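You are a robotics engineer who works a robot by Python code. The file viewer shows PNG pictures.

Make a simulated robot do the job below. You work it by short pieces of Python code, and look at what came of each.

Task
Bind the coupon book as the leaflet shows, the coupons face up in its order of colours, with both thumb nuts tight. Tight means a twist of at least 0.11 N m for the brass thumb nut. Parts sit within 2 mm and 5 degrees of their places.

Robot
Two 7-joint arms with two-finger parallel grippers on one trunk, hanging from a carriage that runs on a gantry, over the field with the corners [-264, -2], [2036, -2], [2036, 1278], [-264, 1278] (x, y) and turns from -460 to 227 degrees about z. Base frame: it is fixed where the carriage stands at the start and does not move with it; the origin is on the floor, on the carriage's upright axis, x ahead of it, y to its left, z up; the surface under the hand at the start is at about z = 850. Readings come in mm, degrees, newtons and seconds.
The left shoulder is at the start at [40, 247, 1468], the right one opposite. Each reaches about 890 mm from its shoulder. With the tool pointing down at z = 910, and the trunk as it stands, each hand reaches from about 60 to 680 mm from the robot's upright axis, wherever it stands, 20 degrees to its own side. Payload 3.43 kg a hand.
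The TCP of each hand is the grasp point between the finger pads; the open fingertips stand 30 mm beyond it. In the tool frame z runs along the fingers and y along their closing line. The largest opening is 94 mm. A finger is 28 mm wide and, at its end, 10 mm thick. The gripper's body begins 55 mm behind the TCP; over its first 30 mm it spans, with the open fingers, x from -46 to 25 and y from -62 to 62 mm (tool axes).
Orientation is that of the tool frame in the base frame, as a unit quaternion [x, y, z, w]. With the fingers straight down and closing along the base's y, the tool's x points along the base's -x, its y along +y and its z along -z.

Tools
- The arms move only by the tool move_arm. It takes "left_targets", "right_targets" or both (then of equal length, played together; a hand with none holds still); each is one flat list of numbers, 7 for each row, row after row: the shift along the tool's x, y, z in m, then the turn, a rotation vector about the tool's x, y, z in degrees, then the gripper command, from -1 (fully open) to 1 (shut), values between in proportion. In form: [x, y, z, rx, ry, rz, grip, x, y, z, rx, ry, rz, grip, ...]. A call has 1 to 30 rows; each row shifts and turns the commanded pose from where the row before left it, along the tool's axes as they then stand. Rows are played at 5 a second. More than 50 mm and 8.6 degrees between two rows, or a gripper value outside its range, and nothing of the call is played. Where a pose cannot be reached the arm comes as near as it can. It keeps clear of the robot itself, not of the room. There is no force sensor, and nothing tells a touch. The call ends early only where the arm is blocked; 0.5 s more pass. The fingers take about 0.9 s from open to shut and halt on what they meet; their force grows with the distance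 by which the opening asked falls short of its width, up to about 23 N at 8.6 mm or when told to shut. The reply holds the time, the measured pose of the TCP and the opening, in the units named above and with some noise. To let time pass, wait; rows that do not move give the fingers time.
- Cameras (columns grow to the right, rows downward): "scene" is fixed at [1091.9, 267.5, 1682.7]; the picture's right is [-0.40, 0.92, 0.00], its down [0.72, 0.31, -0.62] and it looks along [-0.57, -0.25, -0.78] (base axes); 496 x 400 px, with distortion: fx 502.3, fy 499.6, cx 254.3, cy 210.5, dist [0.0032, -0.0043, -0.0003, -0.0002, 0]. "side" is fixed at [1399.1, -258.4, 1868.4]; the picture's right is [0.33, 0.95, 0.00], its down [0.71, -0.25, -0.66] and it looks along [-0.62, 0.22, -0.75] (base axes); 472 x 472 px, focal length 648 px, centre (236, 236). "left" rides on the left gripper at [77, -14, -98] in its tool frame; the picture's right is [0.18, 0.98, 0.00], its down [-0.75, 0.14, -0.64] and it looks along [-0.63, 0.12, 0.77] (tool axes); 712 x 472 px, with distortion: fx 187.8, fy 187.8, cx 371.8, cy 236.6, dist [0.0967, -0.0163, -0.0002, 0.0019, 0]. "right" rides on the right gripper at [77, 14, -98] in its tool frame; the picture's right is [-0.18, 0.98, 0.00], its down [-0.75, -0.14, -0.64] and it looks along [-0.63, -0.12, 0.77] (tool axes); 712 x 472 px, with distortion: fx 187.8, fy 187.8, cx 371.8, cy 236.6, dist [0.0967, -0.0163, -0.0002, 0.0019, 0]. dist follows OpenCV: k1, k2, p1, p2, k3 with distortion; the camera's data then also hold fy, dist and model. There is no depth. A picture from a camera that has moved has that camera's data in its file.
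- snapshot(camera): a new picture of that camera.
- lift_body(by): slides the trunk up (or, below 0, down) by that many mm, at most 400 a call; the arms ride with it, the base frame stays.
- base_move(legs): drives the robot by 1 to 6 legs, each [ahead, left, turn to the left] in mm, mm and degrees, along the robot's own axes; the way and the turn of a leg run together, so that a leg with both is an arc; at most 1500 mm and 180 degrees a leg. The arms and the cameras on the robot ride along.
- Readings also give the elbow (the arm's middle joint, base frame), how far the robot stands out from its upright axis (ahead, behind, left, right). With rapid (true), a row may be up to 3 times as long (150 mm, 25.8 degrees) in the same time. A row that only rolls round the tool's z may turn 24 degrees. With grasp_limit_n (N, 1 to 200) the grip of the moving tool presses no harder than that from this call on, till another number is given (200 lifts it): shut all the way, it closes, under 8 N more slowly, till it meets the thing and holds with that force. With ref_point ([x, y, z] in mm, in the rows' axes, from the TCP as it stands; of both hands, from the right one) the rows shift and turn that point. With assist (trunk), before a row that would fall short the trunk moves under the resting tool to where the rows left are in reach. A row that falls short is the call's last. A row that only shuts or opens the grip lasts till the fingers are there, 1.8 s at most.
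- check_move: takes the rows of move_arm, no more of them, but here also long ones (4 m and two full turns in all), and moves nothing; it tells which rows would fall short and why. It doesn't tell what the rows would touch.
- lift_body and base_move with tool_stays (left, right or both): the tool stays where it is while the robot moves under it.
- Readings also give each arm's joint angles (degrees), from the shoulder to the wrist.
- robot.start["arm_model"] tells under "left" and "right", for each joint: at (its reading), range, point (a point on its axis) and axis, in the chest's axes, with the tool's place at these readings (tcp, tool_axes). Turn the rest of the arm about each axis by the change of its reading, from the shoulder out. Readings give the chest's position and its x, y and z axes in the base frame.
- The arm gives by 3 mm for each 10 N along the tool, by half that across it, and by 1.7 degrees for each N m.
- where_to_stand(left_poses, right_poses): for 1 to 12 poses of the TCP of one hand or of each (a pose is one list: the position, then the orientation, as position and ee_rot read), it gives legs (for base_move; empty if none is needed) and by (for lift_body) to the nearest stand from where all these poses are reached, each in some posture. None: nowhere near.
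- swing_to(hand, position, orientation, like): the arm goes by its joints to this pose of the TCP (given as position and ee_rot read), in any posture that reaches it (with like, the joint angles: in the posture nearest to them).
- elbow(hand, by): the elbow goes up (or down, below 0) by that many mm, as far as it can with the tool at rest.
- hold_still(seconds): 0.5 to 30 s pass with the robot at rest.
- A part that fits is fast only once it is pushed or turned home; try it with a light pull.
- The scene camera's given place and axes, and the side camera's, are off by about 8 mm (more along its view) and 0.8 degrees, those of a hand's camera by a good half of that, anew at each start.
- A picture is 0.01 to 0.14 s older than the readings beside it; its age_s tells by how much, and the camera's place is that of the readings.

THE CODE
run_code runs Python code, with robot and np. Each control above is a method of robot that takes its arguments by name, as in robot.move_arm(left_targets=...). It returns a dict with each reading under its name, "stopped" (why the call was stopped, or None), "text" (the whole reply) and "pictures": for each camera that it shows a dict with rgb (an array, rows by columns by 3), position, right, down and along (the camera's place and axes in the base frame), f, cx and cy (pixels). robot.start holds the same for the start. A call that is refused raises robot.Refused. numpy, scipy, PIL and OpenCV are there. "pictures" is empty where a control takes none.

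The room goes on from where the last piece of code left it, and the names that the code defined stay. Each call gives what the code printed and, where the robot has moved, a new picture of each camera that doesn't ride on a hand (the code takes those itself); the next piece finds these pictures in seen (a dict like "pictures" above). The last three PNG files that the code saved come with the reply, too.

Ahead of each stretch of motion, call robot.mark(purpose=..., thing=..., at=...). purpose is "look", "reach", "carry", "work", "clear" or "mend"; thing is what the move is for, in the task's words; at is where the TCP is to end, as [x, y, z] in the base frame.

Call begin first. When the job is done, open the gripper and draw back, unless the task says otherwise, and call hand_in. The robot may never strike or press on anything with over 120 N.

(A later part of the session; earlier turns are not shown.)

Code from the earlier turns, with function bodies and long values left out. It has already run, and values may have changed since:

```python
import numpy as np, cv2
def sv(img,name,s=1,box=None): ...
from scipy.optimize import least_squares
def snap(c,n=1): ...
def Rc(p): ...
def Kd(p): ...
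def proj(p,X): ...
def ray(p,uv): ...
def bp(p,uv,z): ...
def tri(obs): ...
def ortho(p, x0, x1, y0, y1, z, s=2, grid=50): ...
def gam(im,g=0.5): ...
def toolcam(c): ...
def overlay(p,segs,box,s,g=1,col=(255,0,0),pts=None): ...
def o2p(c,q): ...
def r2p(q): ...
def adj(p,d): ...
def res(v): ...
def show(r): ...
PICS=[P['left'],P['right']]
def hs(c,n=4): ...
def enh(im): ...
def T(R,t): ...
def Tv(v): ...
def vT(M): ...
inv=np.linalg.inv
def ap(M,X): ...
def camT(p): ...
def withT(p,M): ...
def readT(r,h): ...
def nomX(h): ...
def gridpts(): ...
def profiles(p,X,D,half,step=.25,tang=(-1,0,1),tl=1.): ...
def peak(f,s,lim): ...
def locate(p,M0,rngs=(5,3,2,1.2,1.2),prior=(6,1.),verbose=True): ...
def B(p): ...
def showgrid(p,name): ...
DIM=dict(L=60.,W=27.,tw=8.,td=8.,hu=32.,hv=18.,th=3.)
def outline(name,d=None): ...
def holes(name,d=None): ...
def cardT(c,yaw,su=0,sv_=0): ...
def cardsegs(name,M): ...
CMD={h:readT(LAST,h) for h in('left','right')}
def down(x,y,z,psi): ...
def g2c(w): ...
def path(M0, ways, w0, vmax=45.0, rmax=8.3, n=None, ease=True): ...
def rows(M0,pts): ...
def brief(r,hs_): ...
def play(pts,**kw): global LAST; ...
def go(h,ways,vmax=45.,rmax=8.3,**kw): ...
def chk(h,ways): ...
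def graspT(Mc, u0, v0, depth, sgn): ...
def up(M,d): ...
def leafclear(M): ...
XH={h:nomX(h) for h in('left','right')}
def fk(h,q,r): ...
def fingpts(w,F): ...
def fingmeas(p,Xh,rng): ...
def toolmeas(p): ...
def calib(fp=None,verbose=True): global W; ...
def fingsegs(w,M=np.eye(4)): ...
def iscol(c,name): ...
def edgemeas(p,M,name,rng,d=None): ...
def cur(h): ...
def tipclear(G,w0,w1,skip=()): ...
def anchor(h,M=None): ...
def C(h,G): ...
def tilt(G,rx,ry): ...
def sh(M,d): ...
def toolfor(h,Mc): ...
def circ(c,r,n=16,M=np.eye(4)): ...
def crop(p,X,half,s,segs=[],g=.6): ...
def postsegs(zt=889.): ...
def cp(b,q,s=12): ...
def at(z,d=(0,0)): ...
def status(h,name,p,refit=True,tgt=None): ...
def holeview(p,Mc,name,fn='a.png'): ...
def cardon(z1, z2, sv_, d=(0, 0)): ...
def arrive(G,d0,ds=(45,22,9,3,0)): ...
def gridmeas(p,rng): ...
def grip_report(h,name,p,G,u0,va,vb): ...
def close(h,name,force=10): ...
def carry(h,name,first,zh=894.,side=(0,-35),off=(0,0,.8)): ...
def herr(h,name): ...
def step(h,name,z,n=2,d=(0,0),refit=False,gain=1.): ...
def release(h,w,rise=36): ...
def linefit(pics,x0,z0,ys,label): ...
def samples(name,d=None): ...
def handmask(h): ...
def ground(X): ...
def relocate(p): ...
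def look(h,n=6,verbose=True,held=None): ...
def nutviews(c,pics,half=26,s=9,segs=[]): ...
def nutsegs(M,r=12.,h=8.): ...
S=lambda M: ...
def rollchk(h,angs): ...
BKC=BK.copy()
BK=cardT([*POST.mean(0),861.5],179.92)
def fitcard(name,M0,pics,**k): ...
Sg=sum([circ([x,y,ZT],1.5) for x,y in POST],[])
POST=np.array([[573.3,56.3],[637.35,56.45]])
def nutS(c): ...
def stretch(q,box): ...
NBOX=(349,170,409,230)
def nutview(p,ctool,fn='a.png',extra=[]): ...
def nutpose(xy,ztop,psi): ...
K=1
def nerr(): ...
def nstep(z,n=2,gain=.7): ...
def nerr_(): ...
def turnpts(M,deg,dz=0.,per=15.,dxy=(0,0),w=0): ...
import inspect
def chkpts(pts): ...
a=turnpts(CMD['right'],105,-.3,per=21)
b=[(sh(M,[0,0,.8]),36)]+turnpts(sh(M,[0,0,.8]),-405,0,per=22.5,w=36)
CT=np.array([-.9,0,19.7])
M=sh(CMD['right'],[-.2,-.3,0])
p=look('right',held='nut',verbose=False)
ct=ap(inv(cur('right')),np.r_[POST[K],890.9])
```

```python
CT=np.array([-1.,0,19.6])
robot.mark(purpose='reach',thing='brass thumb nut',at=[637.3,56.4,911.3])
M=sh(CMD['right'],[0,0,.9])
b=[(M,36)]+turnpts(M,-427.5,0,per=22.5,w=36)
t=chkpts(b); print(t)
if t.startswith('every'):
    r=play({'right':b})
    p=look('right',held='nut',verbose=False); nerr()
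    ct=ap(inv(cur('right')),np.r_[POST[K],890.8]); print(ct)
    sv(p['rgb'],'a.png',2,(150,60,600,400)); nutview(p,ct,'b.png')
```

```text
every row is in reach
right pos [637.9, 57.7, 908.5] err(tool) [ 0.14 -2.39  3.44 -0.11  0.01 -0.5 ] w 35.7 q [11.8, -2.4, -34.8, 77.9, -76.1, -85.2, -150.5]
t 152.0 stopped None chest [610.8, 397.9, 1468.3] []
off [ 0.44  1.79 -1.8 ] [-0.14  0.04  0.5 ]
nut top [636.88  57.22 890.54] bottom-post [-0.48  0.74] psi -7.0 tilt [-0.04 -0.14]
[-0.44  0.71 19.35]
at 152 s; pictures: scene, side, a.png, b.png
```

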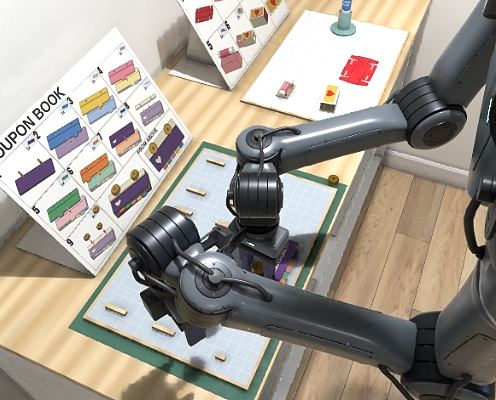

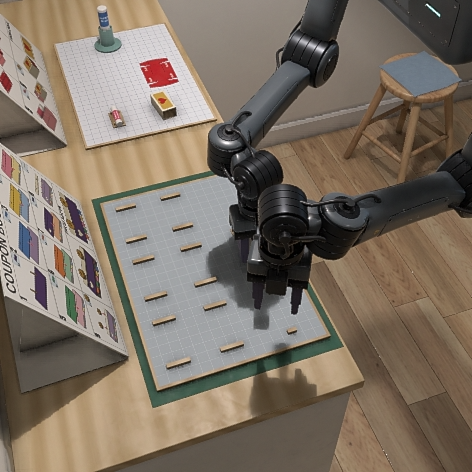

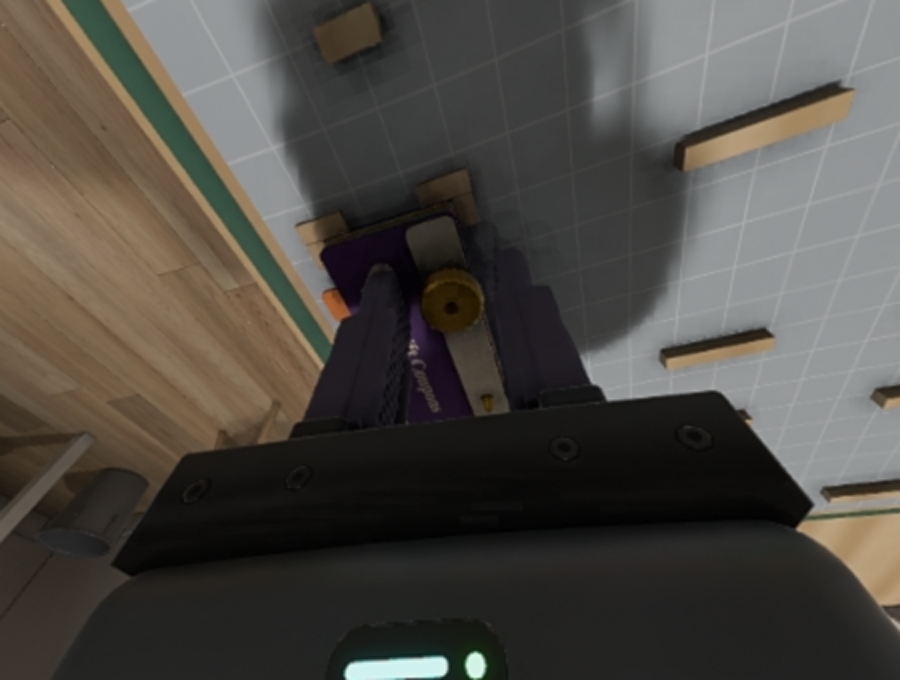

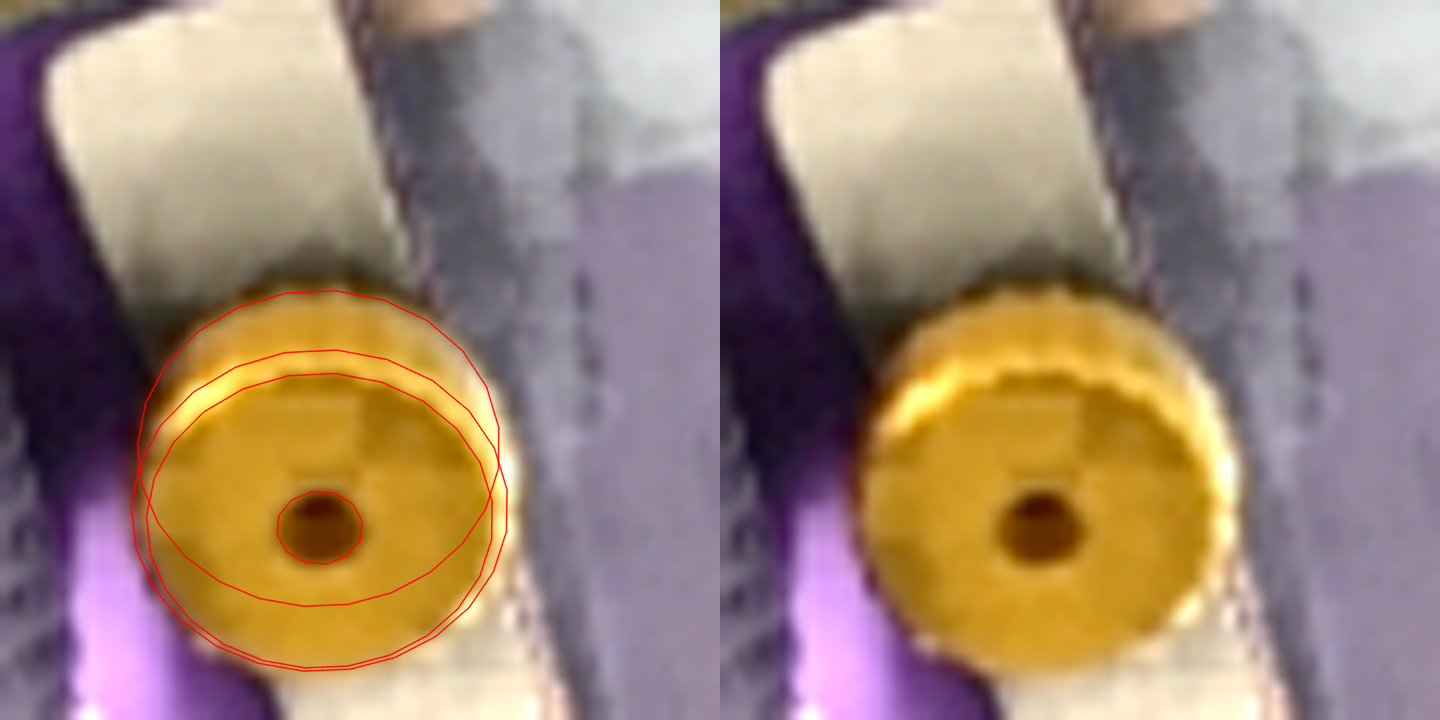

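```python
CT=np.array([-.9,0,20.6])
robot.mark(purpose='work',thing='brass thumb nut',at=[637.3,56.4,910.6])
M=sh(CMD['right'],[.45,-.7,1.4])
a=turnpts(M,100,-1.2,per=20); a+=turnpts(a[-1][0],160,-.9,per=20)
r=play({'right':[(M,32),(M,0)]+a},grasp_limit_n=16)
p=look('right',held='nut',verbose=False); nerr()
ct=ap(inv(cur('right')),np.r_[POST[K],890.1]); print(ct)
sv(p['rgb'],'a.png',2,(150,60,600,400)); nutview(p,ct,'b.png')
```

```text
right pos [638.3, 58.2, 909.5] err(tool) [ 2.47  1.45  1.74  0.24 -0.08  0.39] w 22.9 q [3.0, -3.6, -49.3, 84.9, 46.8, -89.8, 2.2]
t 155.8 stopped None chest [610.7, 397.8, 1468.6] []
off [ 0.71  2.42 -0.91] [ 0.02  0.2  -0.  ]
nut top [637.64  57.2  889.73] bottom-post [0.24 0.75] psi 92.5 tilt [-0.2   0.02]
[-1.63 -0.32 20.23]
at 156 s; pictures: scene, side, a.png, b.png
```

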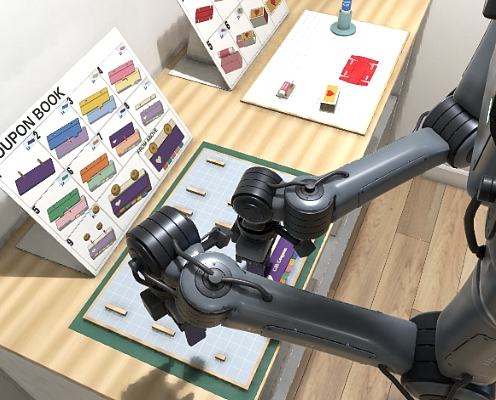

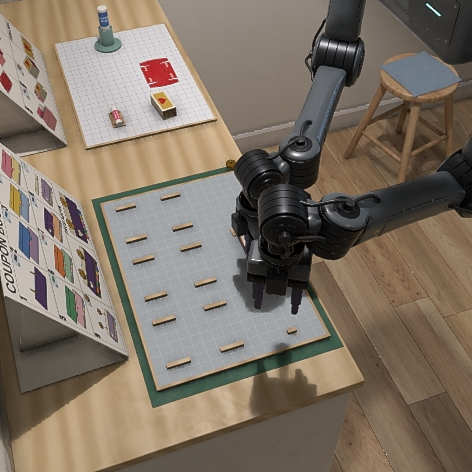

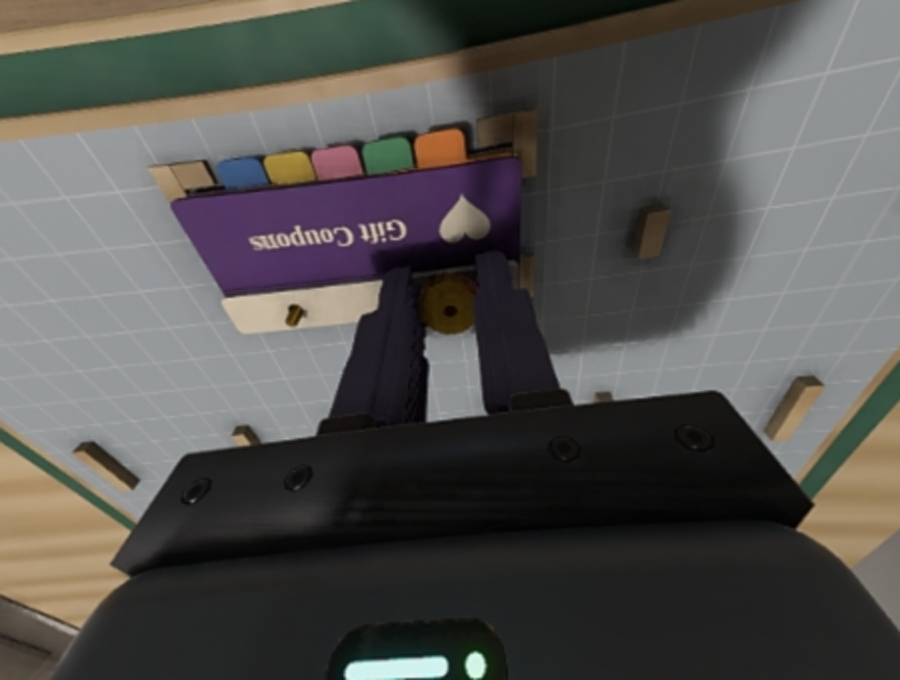

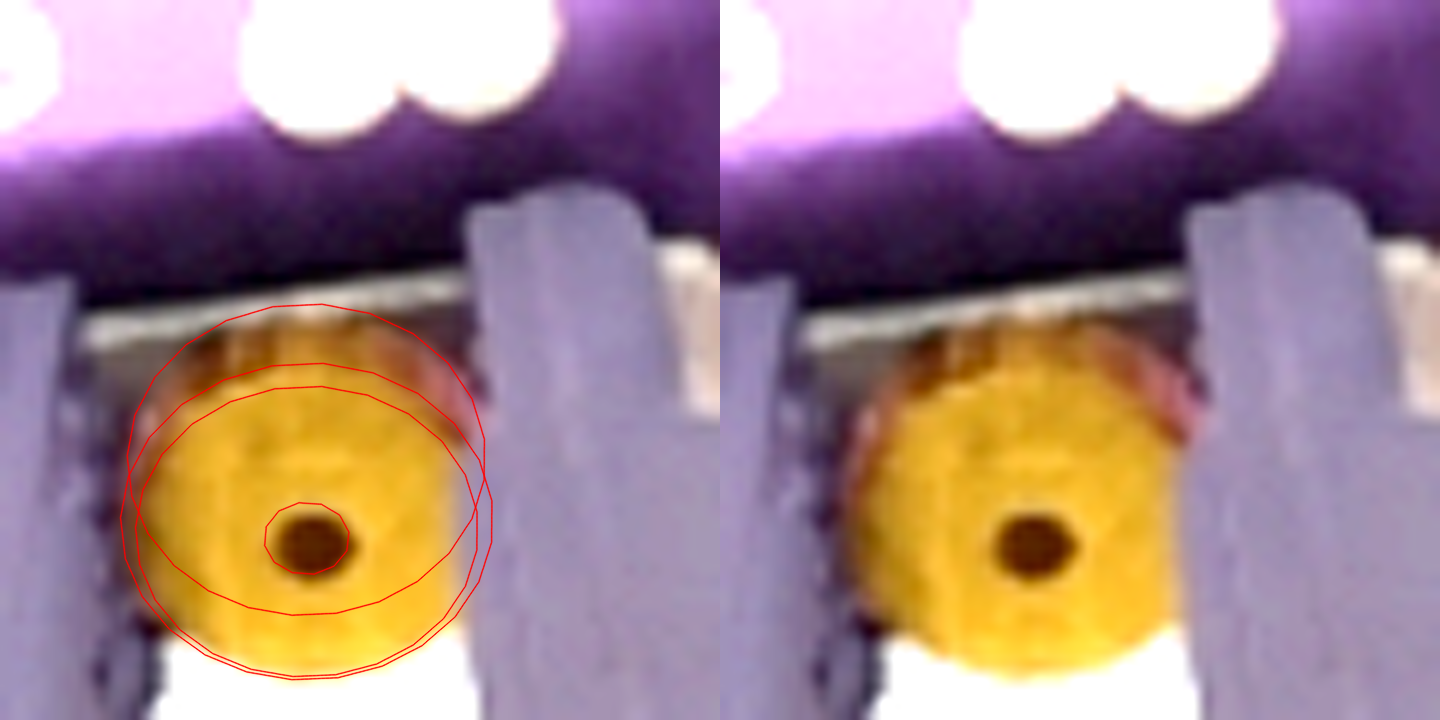

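```python
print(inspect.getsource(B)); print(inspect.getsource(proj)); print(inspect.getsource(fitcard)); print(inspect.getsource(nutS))
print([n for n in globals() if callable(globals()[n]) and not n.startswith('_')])
R_=[q for q in PICS if q['hand']=='right'][-12:]
for q in R_: print(q.get('held'),np.degrees(np.arctan2(*(q['Tb']@inv(XH['right']))[1::-1,0])).round(1),(q['Tb']@inv(XH['right']))[:3,3])
```

```text
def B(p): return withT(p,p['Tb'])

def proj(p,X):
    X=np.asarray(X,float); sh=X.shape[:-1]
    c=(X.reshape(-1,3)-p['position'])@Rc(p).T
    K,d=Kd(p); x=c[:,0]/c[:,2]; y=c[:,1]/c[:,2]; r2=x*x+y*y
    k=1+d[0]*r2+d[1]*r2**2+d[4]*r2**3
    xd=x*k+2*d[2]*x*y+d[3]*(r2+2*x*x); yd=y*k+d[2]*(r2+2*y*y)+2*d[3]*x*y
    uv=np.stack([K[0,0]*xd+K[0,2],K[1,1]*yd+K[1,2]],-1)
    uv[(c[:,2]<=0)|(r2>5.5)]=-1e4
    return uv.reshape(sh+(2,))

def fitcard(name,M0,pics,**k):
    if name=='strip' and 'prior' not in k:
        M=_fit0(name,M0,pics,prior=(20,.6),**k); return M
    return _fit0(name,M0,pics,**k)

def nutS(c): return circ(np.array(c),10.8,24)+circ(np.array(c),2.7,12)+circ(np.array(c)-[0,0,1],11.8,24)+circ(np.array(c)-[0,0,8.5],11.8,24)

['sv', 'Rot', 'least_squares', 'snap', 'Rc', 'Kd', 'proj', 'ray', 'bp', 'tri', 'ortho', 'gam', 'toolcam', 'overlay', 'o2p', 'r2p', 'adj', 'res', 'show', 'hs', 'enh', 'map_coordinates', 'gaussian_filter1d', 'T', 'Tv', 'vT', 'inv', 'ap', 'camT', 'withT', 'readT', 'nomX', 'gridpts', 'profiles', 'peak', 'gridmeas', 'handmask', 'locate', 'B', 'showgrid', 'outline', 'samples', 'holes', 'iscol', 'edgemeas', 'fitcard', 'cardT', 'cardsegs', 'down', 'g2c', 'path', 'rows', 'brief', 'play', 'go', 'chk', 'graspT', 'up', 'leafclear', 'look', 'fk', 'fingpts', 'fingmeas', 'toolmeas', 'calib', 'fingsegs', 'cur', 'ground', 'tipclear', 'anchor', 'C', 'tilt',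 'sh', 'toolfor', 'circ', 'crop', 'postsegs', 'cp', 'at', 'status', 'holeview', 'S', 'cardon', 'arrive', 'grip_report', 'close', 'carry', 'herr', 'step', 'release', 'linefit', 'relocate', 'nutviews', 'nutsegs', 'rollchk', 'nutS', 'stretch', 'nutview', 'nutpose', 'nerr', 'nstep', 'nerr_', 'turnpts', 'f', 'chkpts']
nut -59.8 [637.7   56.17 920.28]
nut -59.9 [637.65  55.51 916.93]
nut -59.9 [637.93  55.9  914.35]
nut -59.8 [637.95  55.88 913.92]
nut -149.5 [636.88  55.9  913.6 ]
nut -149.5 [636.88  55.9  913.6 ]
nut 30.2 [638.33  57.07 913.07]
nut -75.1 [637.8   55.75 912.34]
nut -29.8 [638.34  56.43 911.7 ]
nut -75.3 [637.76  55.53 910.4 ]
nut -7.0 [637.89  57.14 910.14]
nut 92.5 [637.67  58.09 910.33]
at 156 s; pictures: none, as the robot has not moved
```

```python
def holeuv(p,guess):
    g=p['rgb'].astype(float)[...,:2].mean(2); u,v=guess; 
    def model(x,U,V):
        r=np.sqrt(((U-x[0])/x[2])**2+((V-x[1])/(x[2]*.85))**2)
        return (x[3]+x[5]*(U-u)+x[6]*(V-v))*(1-x[4]/(1+np.exp((r-1)*x[2]/.45)))
    U,V=np.meshgrid(np.arange(int(u)-6,int(u)+8),np.arange(int(v)-5,int(v)+7)); I=g[V,U]
    s=least_squares(lambda x:(model(x,U,V)-I).ravel(),[u,v,3.2,I.mean(),.5,0,0],loss='soft_l1',f_scale=2)
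    return s.x[:2],s.x[2],s.x[4]
def nutmeas(p,k,zg):
    q=B(p); uv,rr,dd=holeuv(p,proj(q,np.r_[POST[k],zg]))
    o=q['position']; a=bp(q,uv,zg); d=(a-o)/np.linalg.norm(a-o)
    h=d[:2]/np.linalg.norm(d[:2]); t=((POST[k]-o[:2])@h)/np.linalg.norm(d[:2]); X=o+t*d
    return X,h,rr,dd
for q,zg in zip(R_[3:],(893.1,892.8,892.8,892.3,892,892,890.9,890.9,890.6)):
    X,h,rr,dd=nutmeas(q,1,zg); print(np.degrees(np.arctan2(*(q['Tb']@inv(XH['right']))[1::-1,0])).round(1),'z',X[2].round(2),'lat',X[:2]-POST[1],'viewdir',h,round(rr,2),round(dd,2))
```

```text
-59.8 z 893.3 lat [0.05 0.02] viewdir [-0.35  0.94] 3.29 0.33
-149.5 z 892.58 lat [ 0.04 -0.1 ] viewdir [0.93 0.36] 3.39 0.63
-149.5 z 892.61 lat [ 0.03 -0.09] viewdir [0.93 0.36] 3.38 0.65
30.2 z 891.97 lat [ 0.02 -0.05] viewdir [-0.93 -0.36] 3.45 0.67
-75.1 z 889.0 lat [0.02 0.  ] viewdir [-0.1  1. ] 0.41 1.14
-29.8 z 892.04 lat [0.13 0.15] viewdir [-0.78  0.63] 3.47 0.58
-75.3 z 891.07 lat [-0.09 -0.01] viewdir [-0.1  1. ] 3.28 0.55
-7.0 z 890.78 lat [-0.03 -0.09] viewdir [-0.96  0.27] 3.54 0.69
92.5 z 891.13 lat [ 0.47 -0.06] viewdir [-0.13 -0.99] 3.25 0.8
at 156 s; pictures: none, as the robot has not moved
```

```python
print(BK,BKC)
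def zoomv(p,X,half=(22,16),s=16,segs=[]):
    uv=proj(B(p),X); box=(int(uv[0])-half[0],int(uv[1])-half[1],int(uv[0])+half[0],int(uv[1])+half[1])
    return overlay(stretch(B(p),box),segs,box,s,.8)
sv(np.vstack([np.hstack([zoomv(q,np.r_[POST[0],882],segs=Sg,s=10) for q in (R_[3],R_[4],R_[7])]),np.hstack([zoomv(q,np.r_[POST[0],882],segs=Sg,s=10) for q in (R_[9],R_[10],R_[11])])]),'a.png')
```

```text
[[ -1.    -0.     0.   605.33]
 [  0.    -1.     0.    56.25]
 [  0.     0.     1.   861.5 ]
 [  0.     0.     0.     1.  ]] [[ -1.    -0.     0.   605.33]
 [  0.    -1.     0.    74.25]
 [  0.     0.     1.   861.5 ]
 [  0.     0.     0.     1.  ]]
at 156 s; pictures: a.png
```

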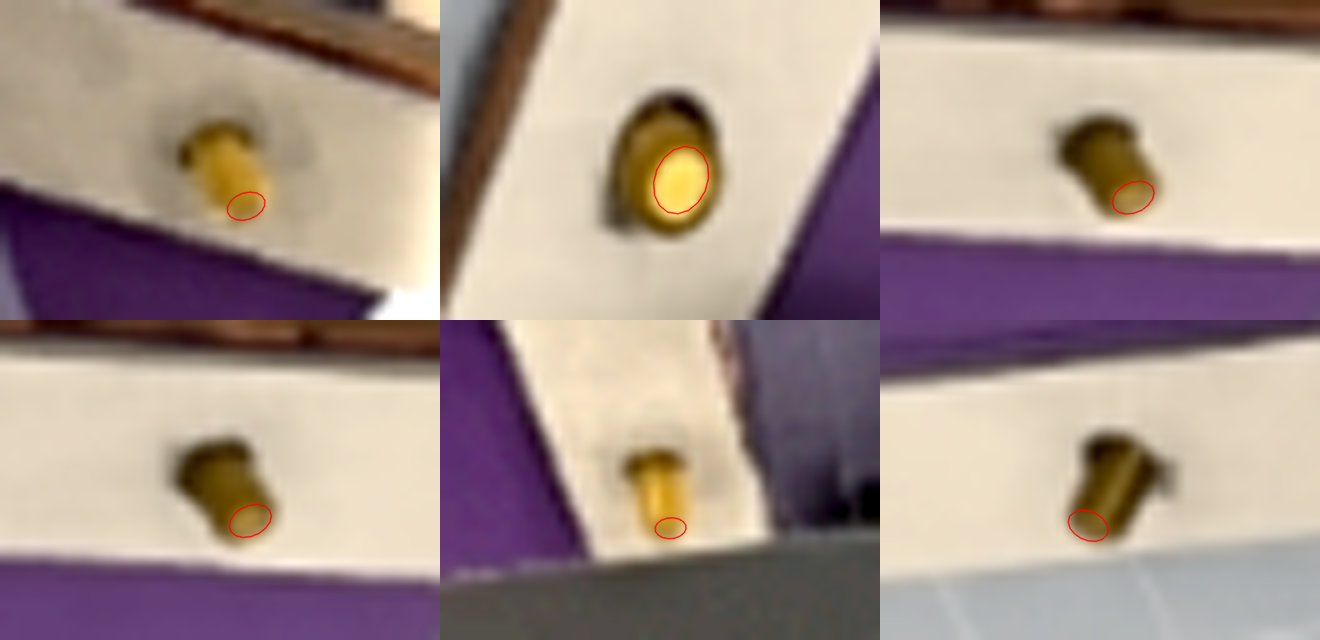

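```python
print(DIM)
for q in (R_[3],R_[4],R_[7],R_[9],R_[11]):
    q2=B(q)
    try: M=fitcard('strip',at(878),[q2],prior=(3,.6))
    except Exception as e: print(e)
```

```text
{'L': 60.0, 'W': 27.0, 'tw': 8.0, 'td': 9.0, 'hu': 32.0, 'hv': 18.0, 'th': 3.0}
strip c [609.78  53.45 882.94] yaw 179.77 slope u,v [-0.03 -0.16] n [50] med 0.25 sd [1.34 0.79 1.54 0.65 0.55 0.32] {}
strip c [605.16  56.79 877.55] yaw 179.93 slope u,v [-0.21 -0.07] n [57] med 0.18 sd [0.1  0.13 0.55 0.6  0.59 0.15] {}
strip c [603.33  58.4  875.46] yaw 179.98 slope u,v [-0.02  0.11] n [53] med 0.21 sd [1.08 0.86 1.44 0.6  0.51 0.33] {}
strip c [603.79  58.06 876.07] yaw 179.79 slope u,v [0.09 0.08] n [52] med 0.19 sd [1.06 0.84 1.38 0.57 0.52 0.35] {}
strip c [602.13  54.04 873.68] yaw 179.9 slope u,v [-0.03 -0.17] n [51] med 0.13 sd [1.19 0.93 1.51 0.63 0.5  0.34] {}
at 156 s; pictures: none, as the robot has not moved
```

```python
robot.mark(purpose='work',thing='brass thumb nut',at=[637.3,56.4,910.3])
CT=np.array([-1.3,0,20.0])
r=play({'right':turnpts(CMD['right'],100,-.2,per=20,dxy=(0,-.4))})
p1=look('right',n=12,held='nut',verbose=False); nerr(); print(nutmeas(p1,1,890.6))
r=play({'right':turnpts(CMD['right'],6,0)})
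p2=look('right',n=12,held='nut',verbose=False); nerr(); print(nutmeas(p2,1,890.6))
def nz(p): return overlay(stretch(p,(365,180,395,215)),[],NBOX,12,.8)
sv(np.hstack([nz(p1),nz(p2)]),'b.png'); sv(p2['rgb'],'a.png',2,(150,60,600,400))
```

```text
right pos [641.0, 56.6, 910.1] err(tool) [ 2.3  -3.13  0.94  0.24  0.1  -0.16] w 22.9 q [4.6, -8.5, -48.8, 79.7, 68.4, -87.9, 80.1]
t 157.1 stopped None chest [611.8, 398.1, 1467.1] []
off [ 1.22  1.99 -0.75] [ 0.27 -0.11  0.21]
nut top [638.27  56.05 890.29] bottom-post [ 0.95 -0.35] psi -7.29 tilt [0.11 0.27]
(array([637.25,  56.12, 890.1 ]), array([-0.96,  0.3 ]), np.float64(3.339020885836201), np.float64(0.7827180112345469))
right pos [640.9, 56.4, 910.1] err(tool) [ 1.91 -3.27  0.94  0.13  0.1  -0.29] w 22.9 q [4.4, -8.8, -48.5, 79.5, 68.3, -87.4, 85.8]
t 157.7 stopped None chest [611.6, 398.9, 1468.5] []
off [ 1.14  1.97 -0.8 ] [ 0.16 -0.03  0.24]
nut top [638.17  55.99 890.25] bottom-post [ 0.82 -0.43] psi -13.26 tilt [0.03 0.16]
(array([637.24,  56.2 , 890.19]), array([-0.92,  0.39]), np.float64(3.38548290390211), np.float64(0.770976252518805))
at 158 s; pictures: scene, side, b.png, a.png
```

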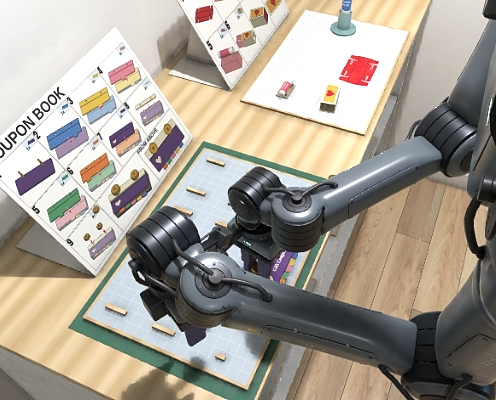

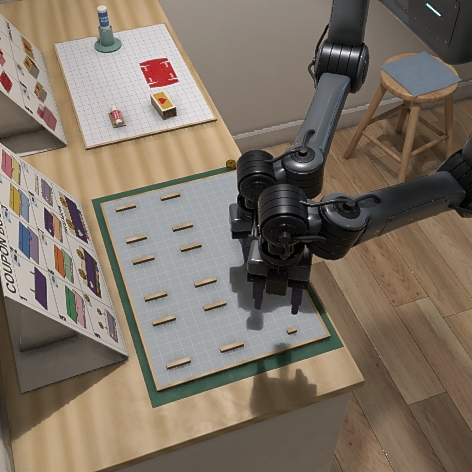

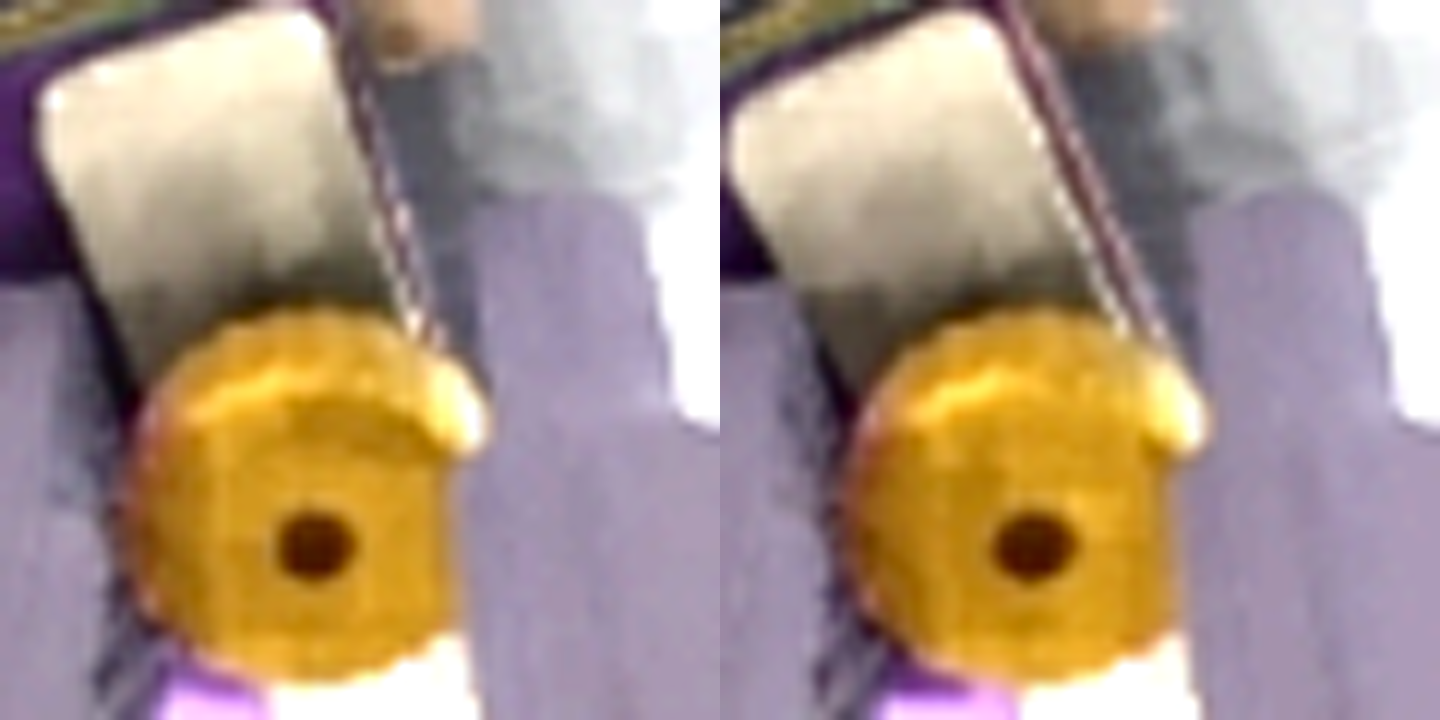

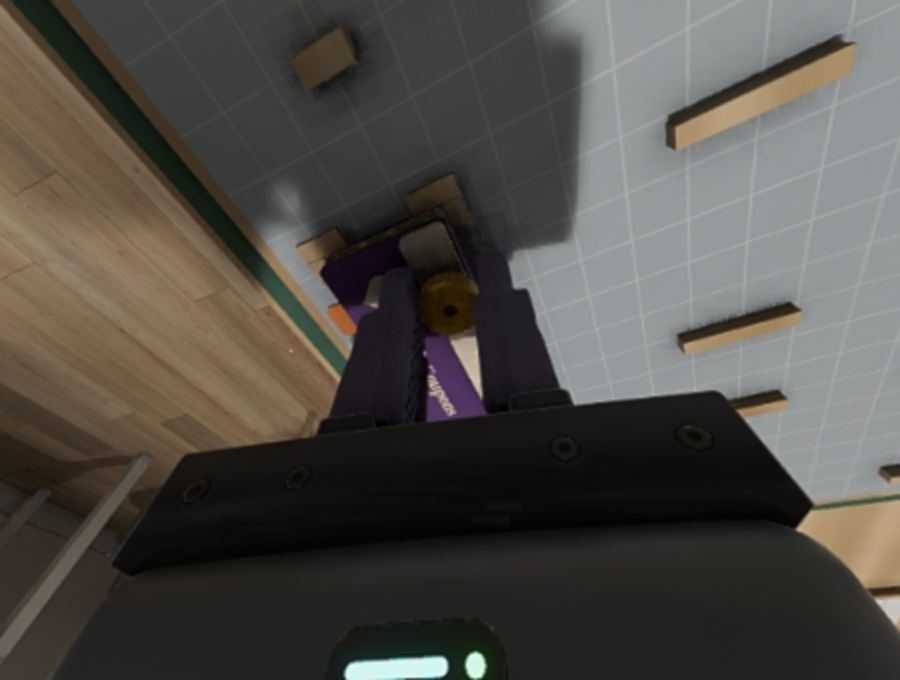

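```python
CT=np.array([-1.9,0,20.0])
r=play({'right':turnpts(CMD['right'],70,-.2,per=17.5,dxy=(-.2,0))})
p3=look('right',n=12,held='nut',verbose=False); nerr(); print(nutmeas(p3,1,890.3))
sv(np.hstack([nz(p2),nz(p3)]),'b.png'); sv(p3['rgb'],'a.png',2,(150,60,600,400))
```

```text
right pos [638.0, 53.5, 909.3] err(tool) [-1.1  -1.68  1.54  0.01 -0.16  0.01] w 22.9 q [4.4, -8.8, -48.2, 79.7, 69.3, -87.3, 154.8]
t 159.2 stopped None chest [610.9, 397.6, 1467.5] []
off [ 0.7   1.84 -0.9 ] [-0.06 -0.13  0.03]
nut top [636.98  55.92 889.94] bottom-post [-0.34 -0.54] psi -83.47 tilt [ 0.13 -0.06]
(array([636.68,  56.49, 889.01]), array([0.05, 1.  ]), np.float64(2.7973868522106637), np.float64(0.3889744072043605))
at 159 s; pictures: scene, side, b.png, a.png
```

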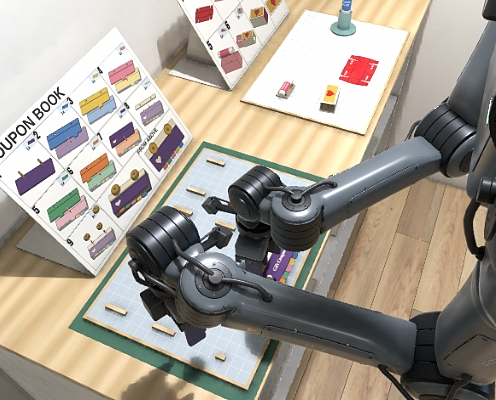

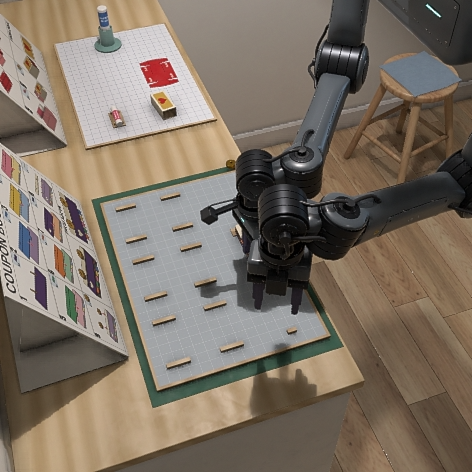

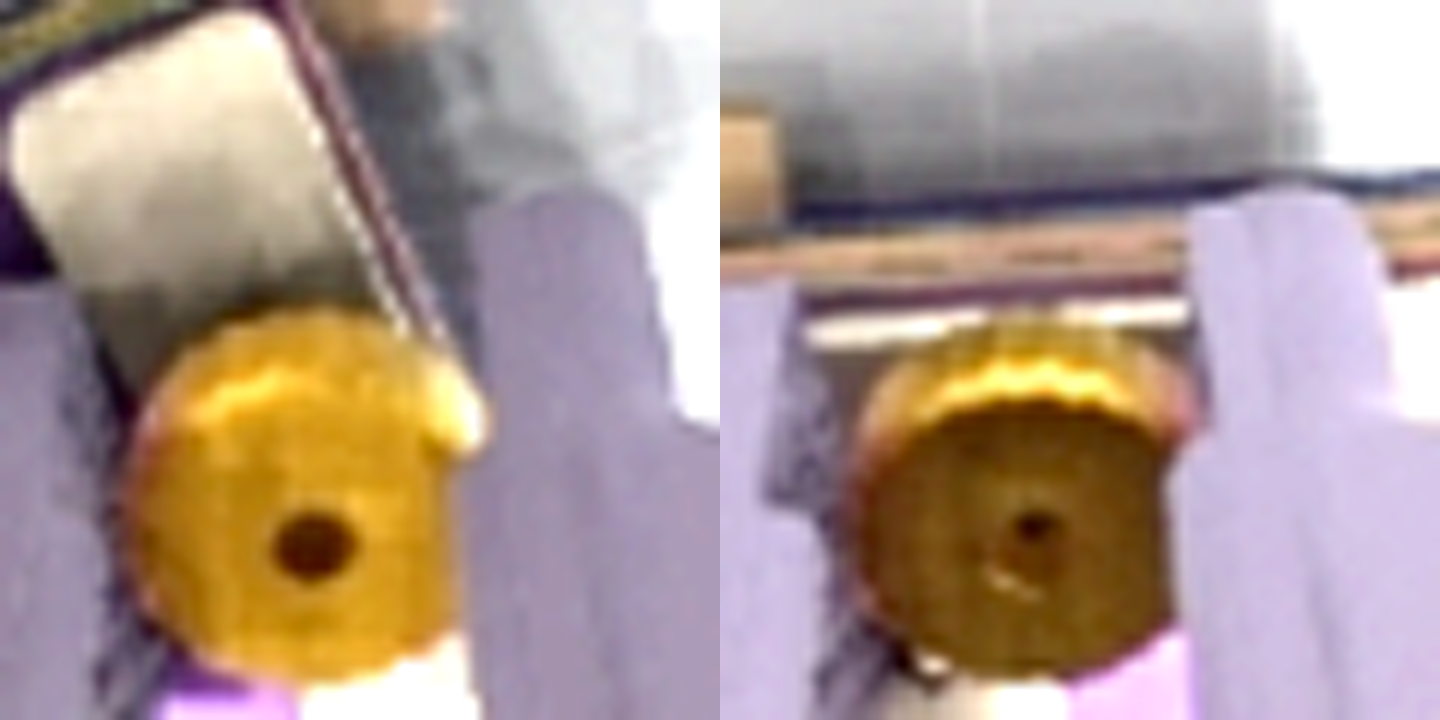

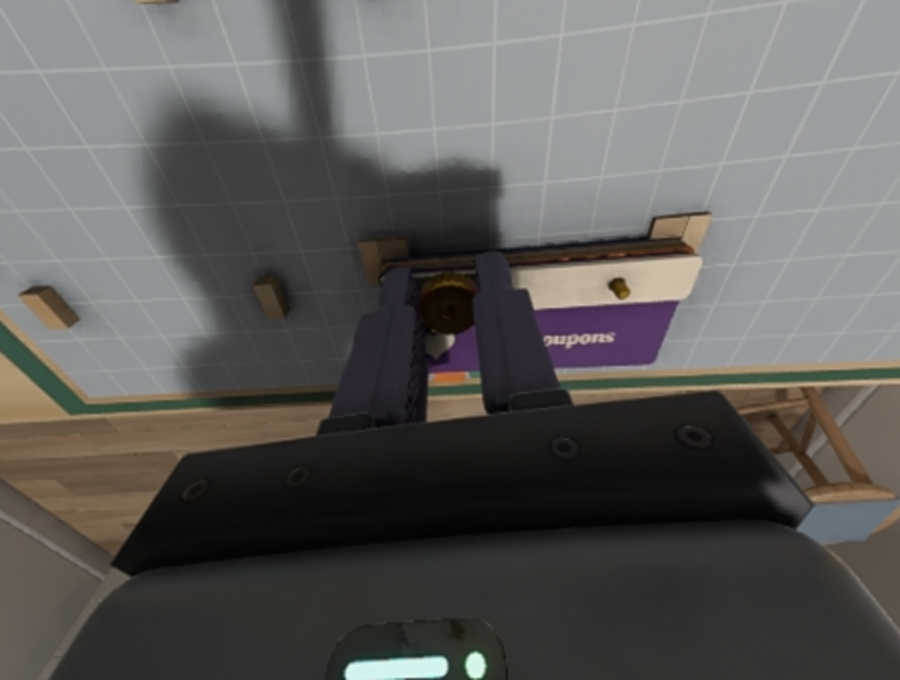

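```python
robot.mark(purpose='reach',thing='brass thumb nut',at=[637.3,56.4,911])
CT=np.array([-1.4,0,20.0])
M=sh(CMD['right'],[0,0,1.6])
b=[(sh(CMD['right'],[0,0,0]),36)]+turnpts(sh(CMD['right'],[0,0,.6]),-360,1.2,per=22.5,w=36,dxy=(.2,.2))
r=play({'right':b})
p=look('right',n=12,held='nut',verbose=False); nerr(); print(nutmeas(p,1,890.))
ct=ap(inv(cur('right')),np.r_[POST[K],890.]); print(ct)
sv(p['rgb'],'a.png',2,(150,60,600,400)); nutview(p,ct,'b.png')
```

```text
right pos [638.7, 53.2, 912.3] err(tool) [-0.54 -2.12  0.34  0.    0.   -0.15] w 36.3 q [9.4, -3.3, -32.1, 79.6, -70.7, -87.7, -82.2]
t 163.3 stopped None chest [610.5, 397.9, 1467.0] []
off [ 0.92  1.91 -0.53] [-0.13  0.04  0.32]
nut top [637.39  55.68 892.11] bottom-post [ 0.03 -0.8 ] psi -83.18 tilt [-0.04 -0.13]
(array([636.78,  56.47, 889.27]), array([0.04, 1.  ]), np.float64(2.9852175273191337), np.float64(0.46823231212299904))
[-2.17 -0.05 22.11]
at 163 s; pictures: scene, side, a.png, b.png
```

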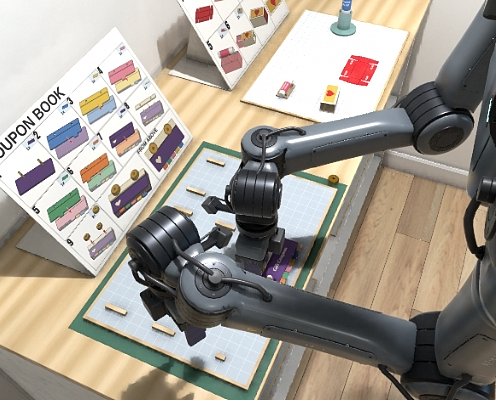

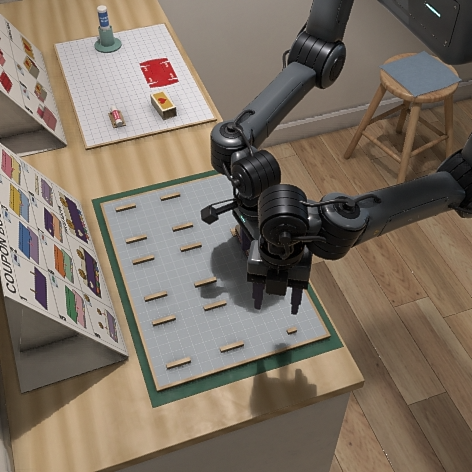

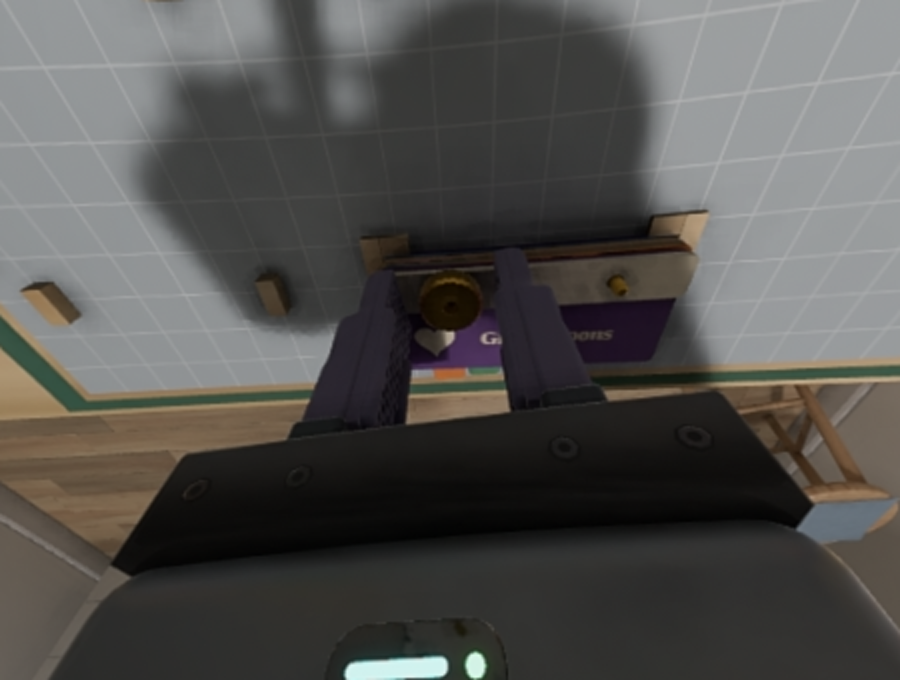

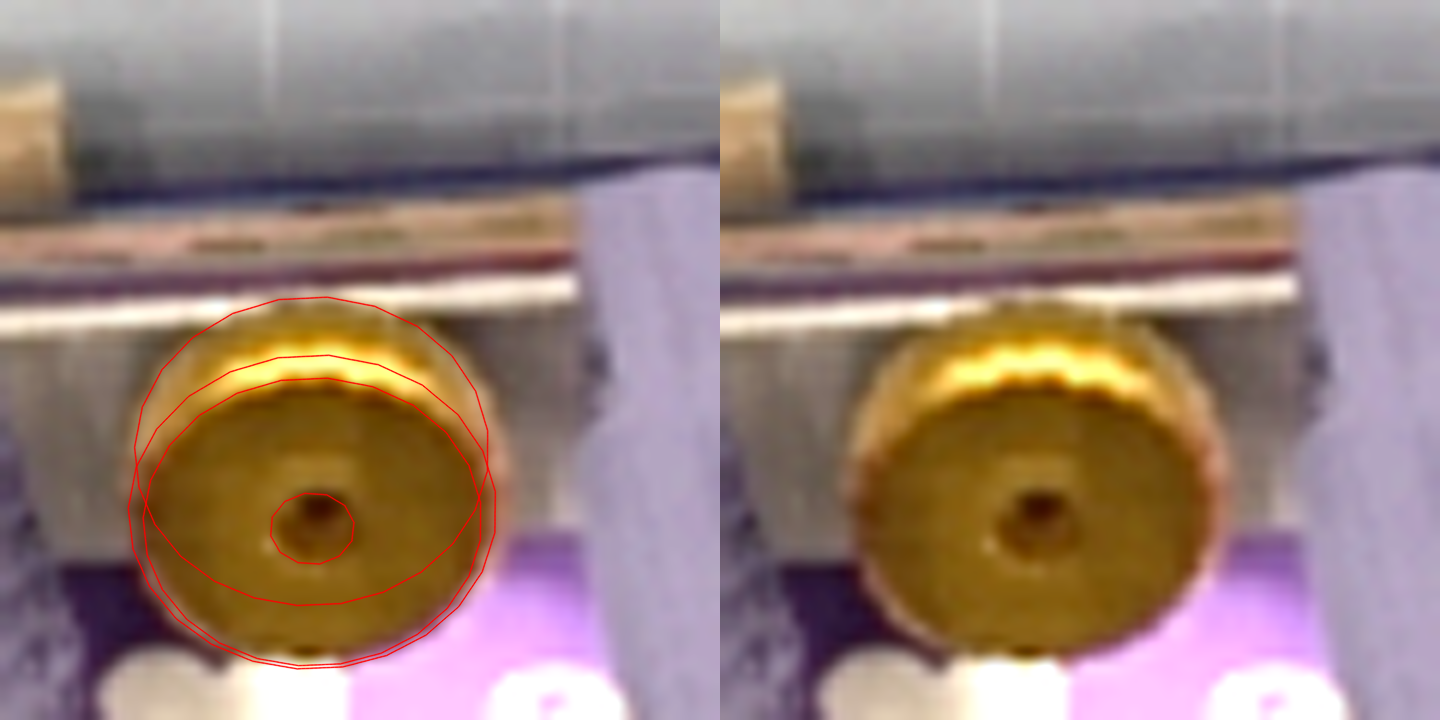

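```python
robot.mark(purpose='work',thing='brass thumb nut',at=[637.3,56.4,911.3])
M=sh(CMD['right'],[0,.6,-.3]); CT=np.array([-1.4,0,21.8])
r=play({'right':[(M,0)]+turnpts(M,135,-.9,per=15)},grasp_limit_n=18)
p1=look('right',n=12,held='nut',verbose=False); nerr(); print(nutmeas(p1,1,890.))
r=play({'right':turnpts(CMD['right'],6,0)})
p2=look('right',n=12,held='nut',verbose=False); nerr(); print(nutmeas(p2,1,890.))
sv(np.hstack([nz(p1),nz(p2)]),'b.png'); sv(p2['rgb'],'a.png',2,(150,60,600,400))
```

```text
right pos [636.8, 54.7, 910.4] err(tool) [-1.46  0.42  1.04 -0.11  0.04  0.14] w 22.9 q [0.8, -0.8, -39.1, 89.3, -7.2, -90.5, -3.2]
t 166.3 stopped None chest [610.7, 398.0, 1467.0] []
off [0.71 1.24 0.15] [ 0.18 -0.05  0.03]
nut top [637.22  55.72 889.8 ] bottom-post [-0.12 -0.7 ] psi 141.53 tilt [0.05 0.18]
(array([636.82,  55.97, 890.13]), array([ 0.67, -0.74]), np.float64(3.3286251852613855), np.float64(0.7250632677008993))
right pos [636.9, 54.8, 910.3] err(tool) [-1.42  0.56  1.14 -0.11  0.04 -0.09] w 22.9 q [0.7, -0.8, -39.7, 89.4, -4.5, -90.5, 0.3]
t 166.7 stopped None chest [610.6, 397.9, 1467.0] []
off [0.79 1.18 0.11] [ 0.21 -0.03  0.34]
nut top [637.3   55.68 889.75] bottom-post [-0.04 -0.73] psi 135.84 tilt [0.03 0.21]
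(array([636.83,  56.07, 890.26]), array([ 0.59, -0.81]), np.float64(3.3300744697684204), np.float64(0.7426754446558993))
at 167 s; pictures: scene, side, b.png, a.png
```

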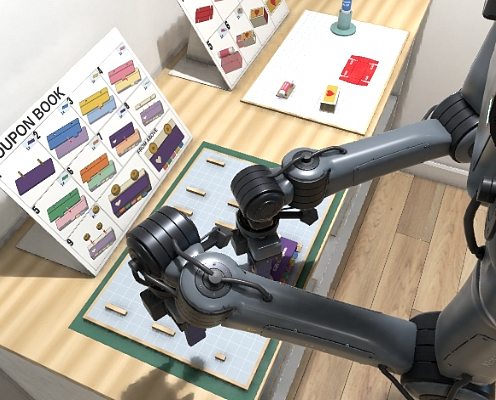

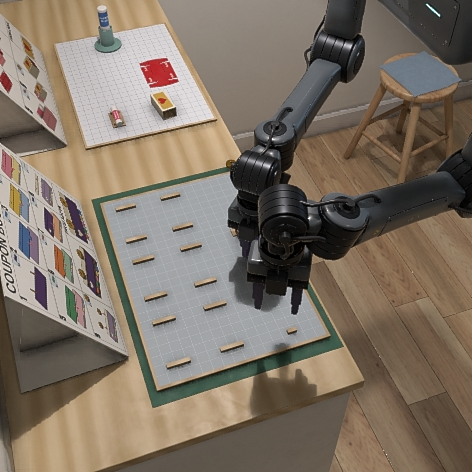

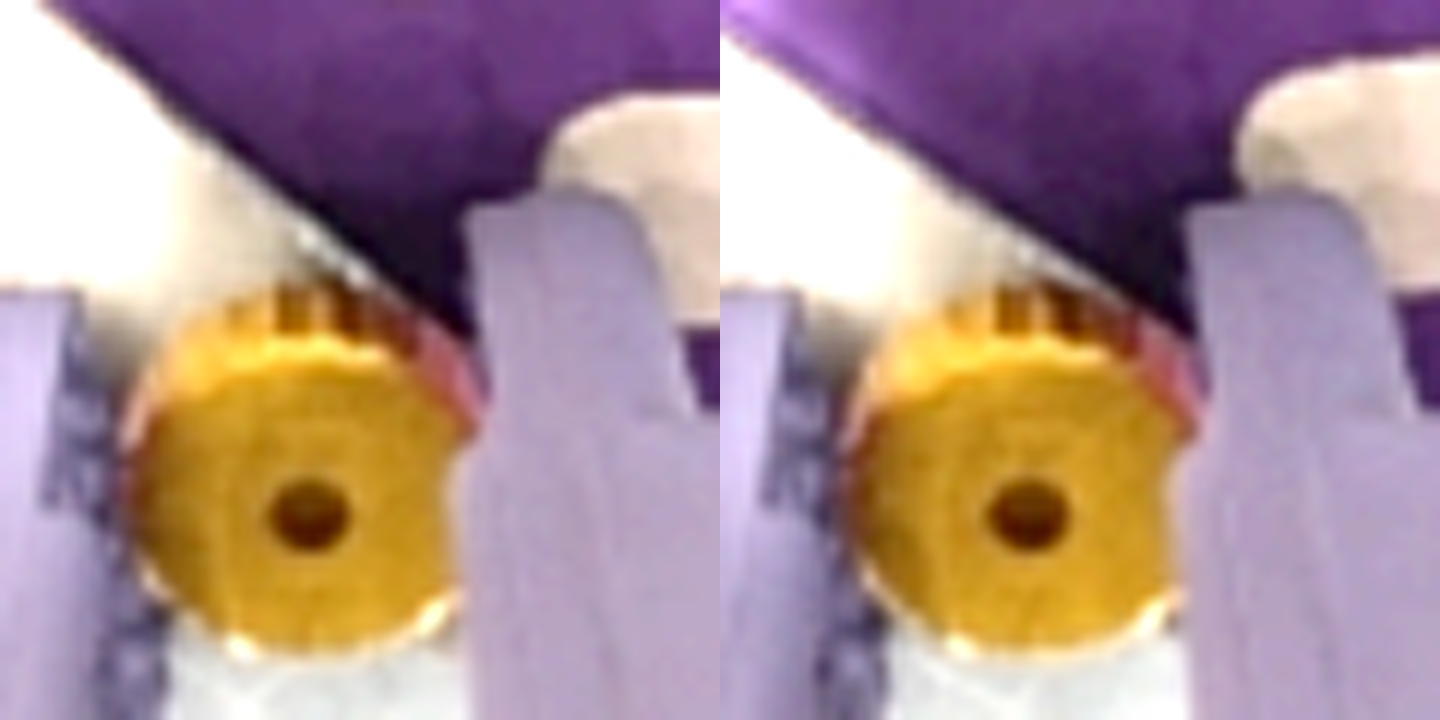

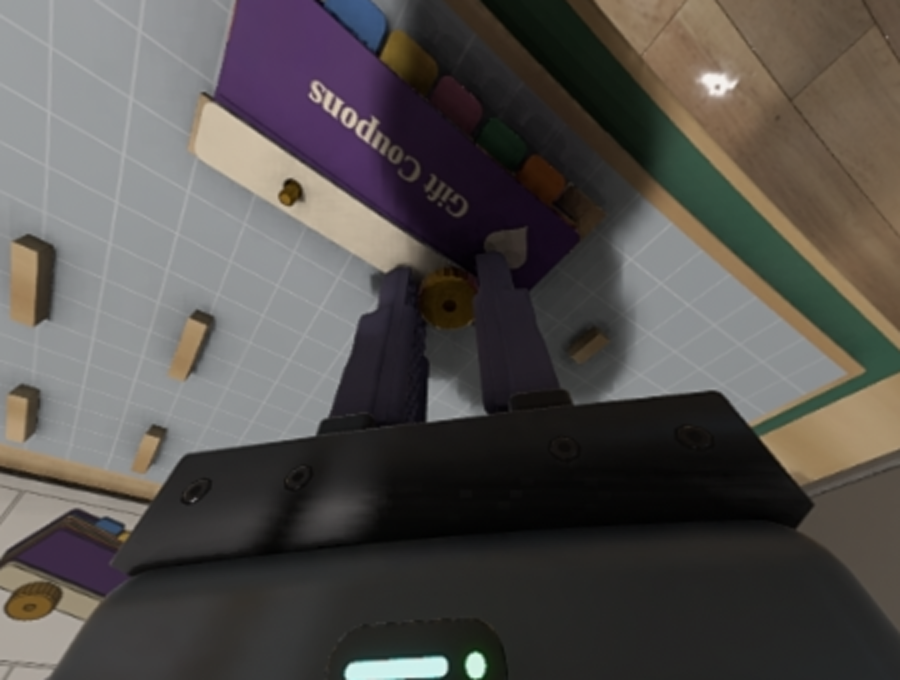

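```python
r=play({'right':turnpts(CMD['right'],62,-.25,per=15.5,dxy=(.1,.4))})
p3=look('right',n=12,held='nut',verbose=False); nerr(); print(nutmeas(p3,1,890.))
sv(np.hstack([nz(p2),nz(p3)]),'b.png'); sv(p3['rgb'],'a.png',2,(150,60,600,400))
```

```text
right pos [637.4, 56.3, 910.2] err(tool) [ 0.26  0.35  0.99  0.14 -0.18 -0.24] w 22.9 q [1.7, -1.3, -46.2, 88.1, 25.2, -90.4, 39.1]
t 168.0 stopped None chest [610.5, 397.9, 1467.1] []
off [0.18 1.06 0.06] [-0.09  0.16  0.3 ]
nut top [636.72  55.84 889.45] bottom-post [-0.67 -0.63] psi 73.8 tilt [-0.16 -0.09]
(array([636.96,  56.64, 890.32]), array([-0.44, -0.9 ]), np.float64(3.2672675153285877), np.float64(0.787445404192472))
at 168 s; pictures: scene, side, b.png, a.png
```

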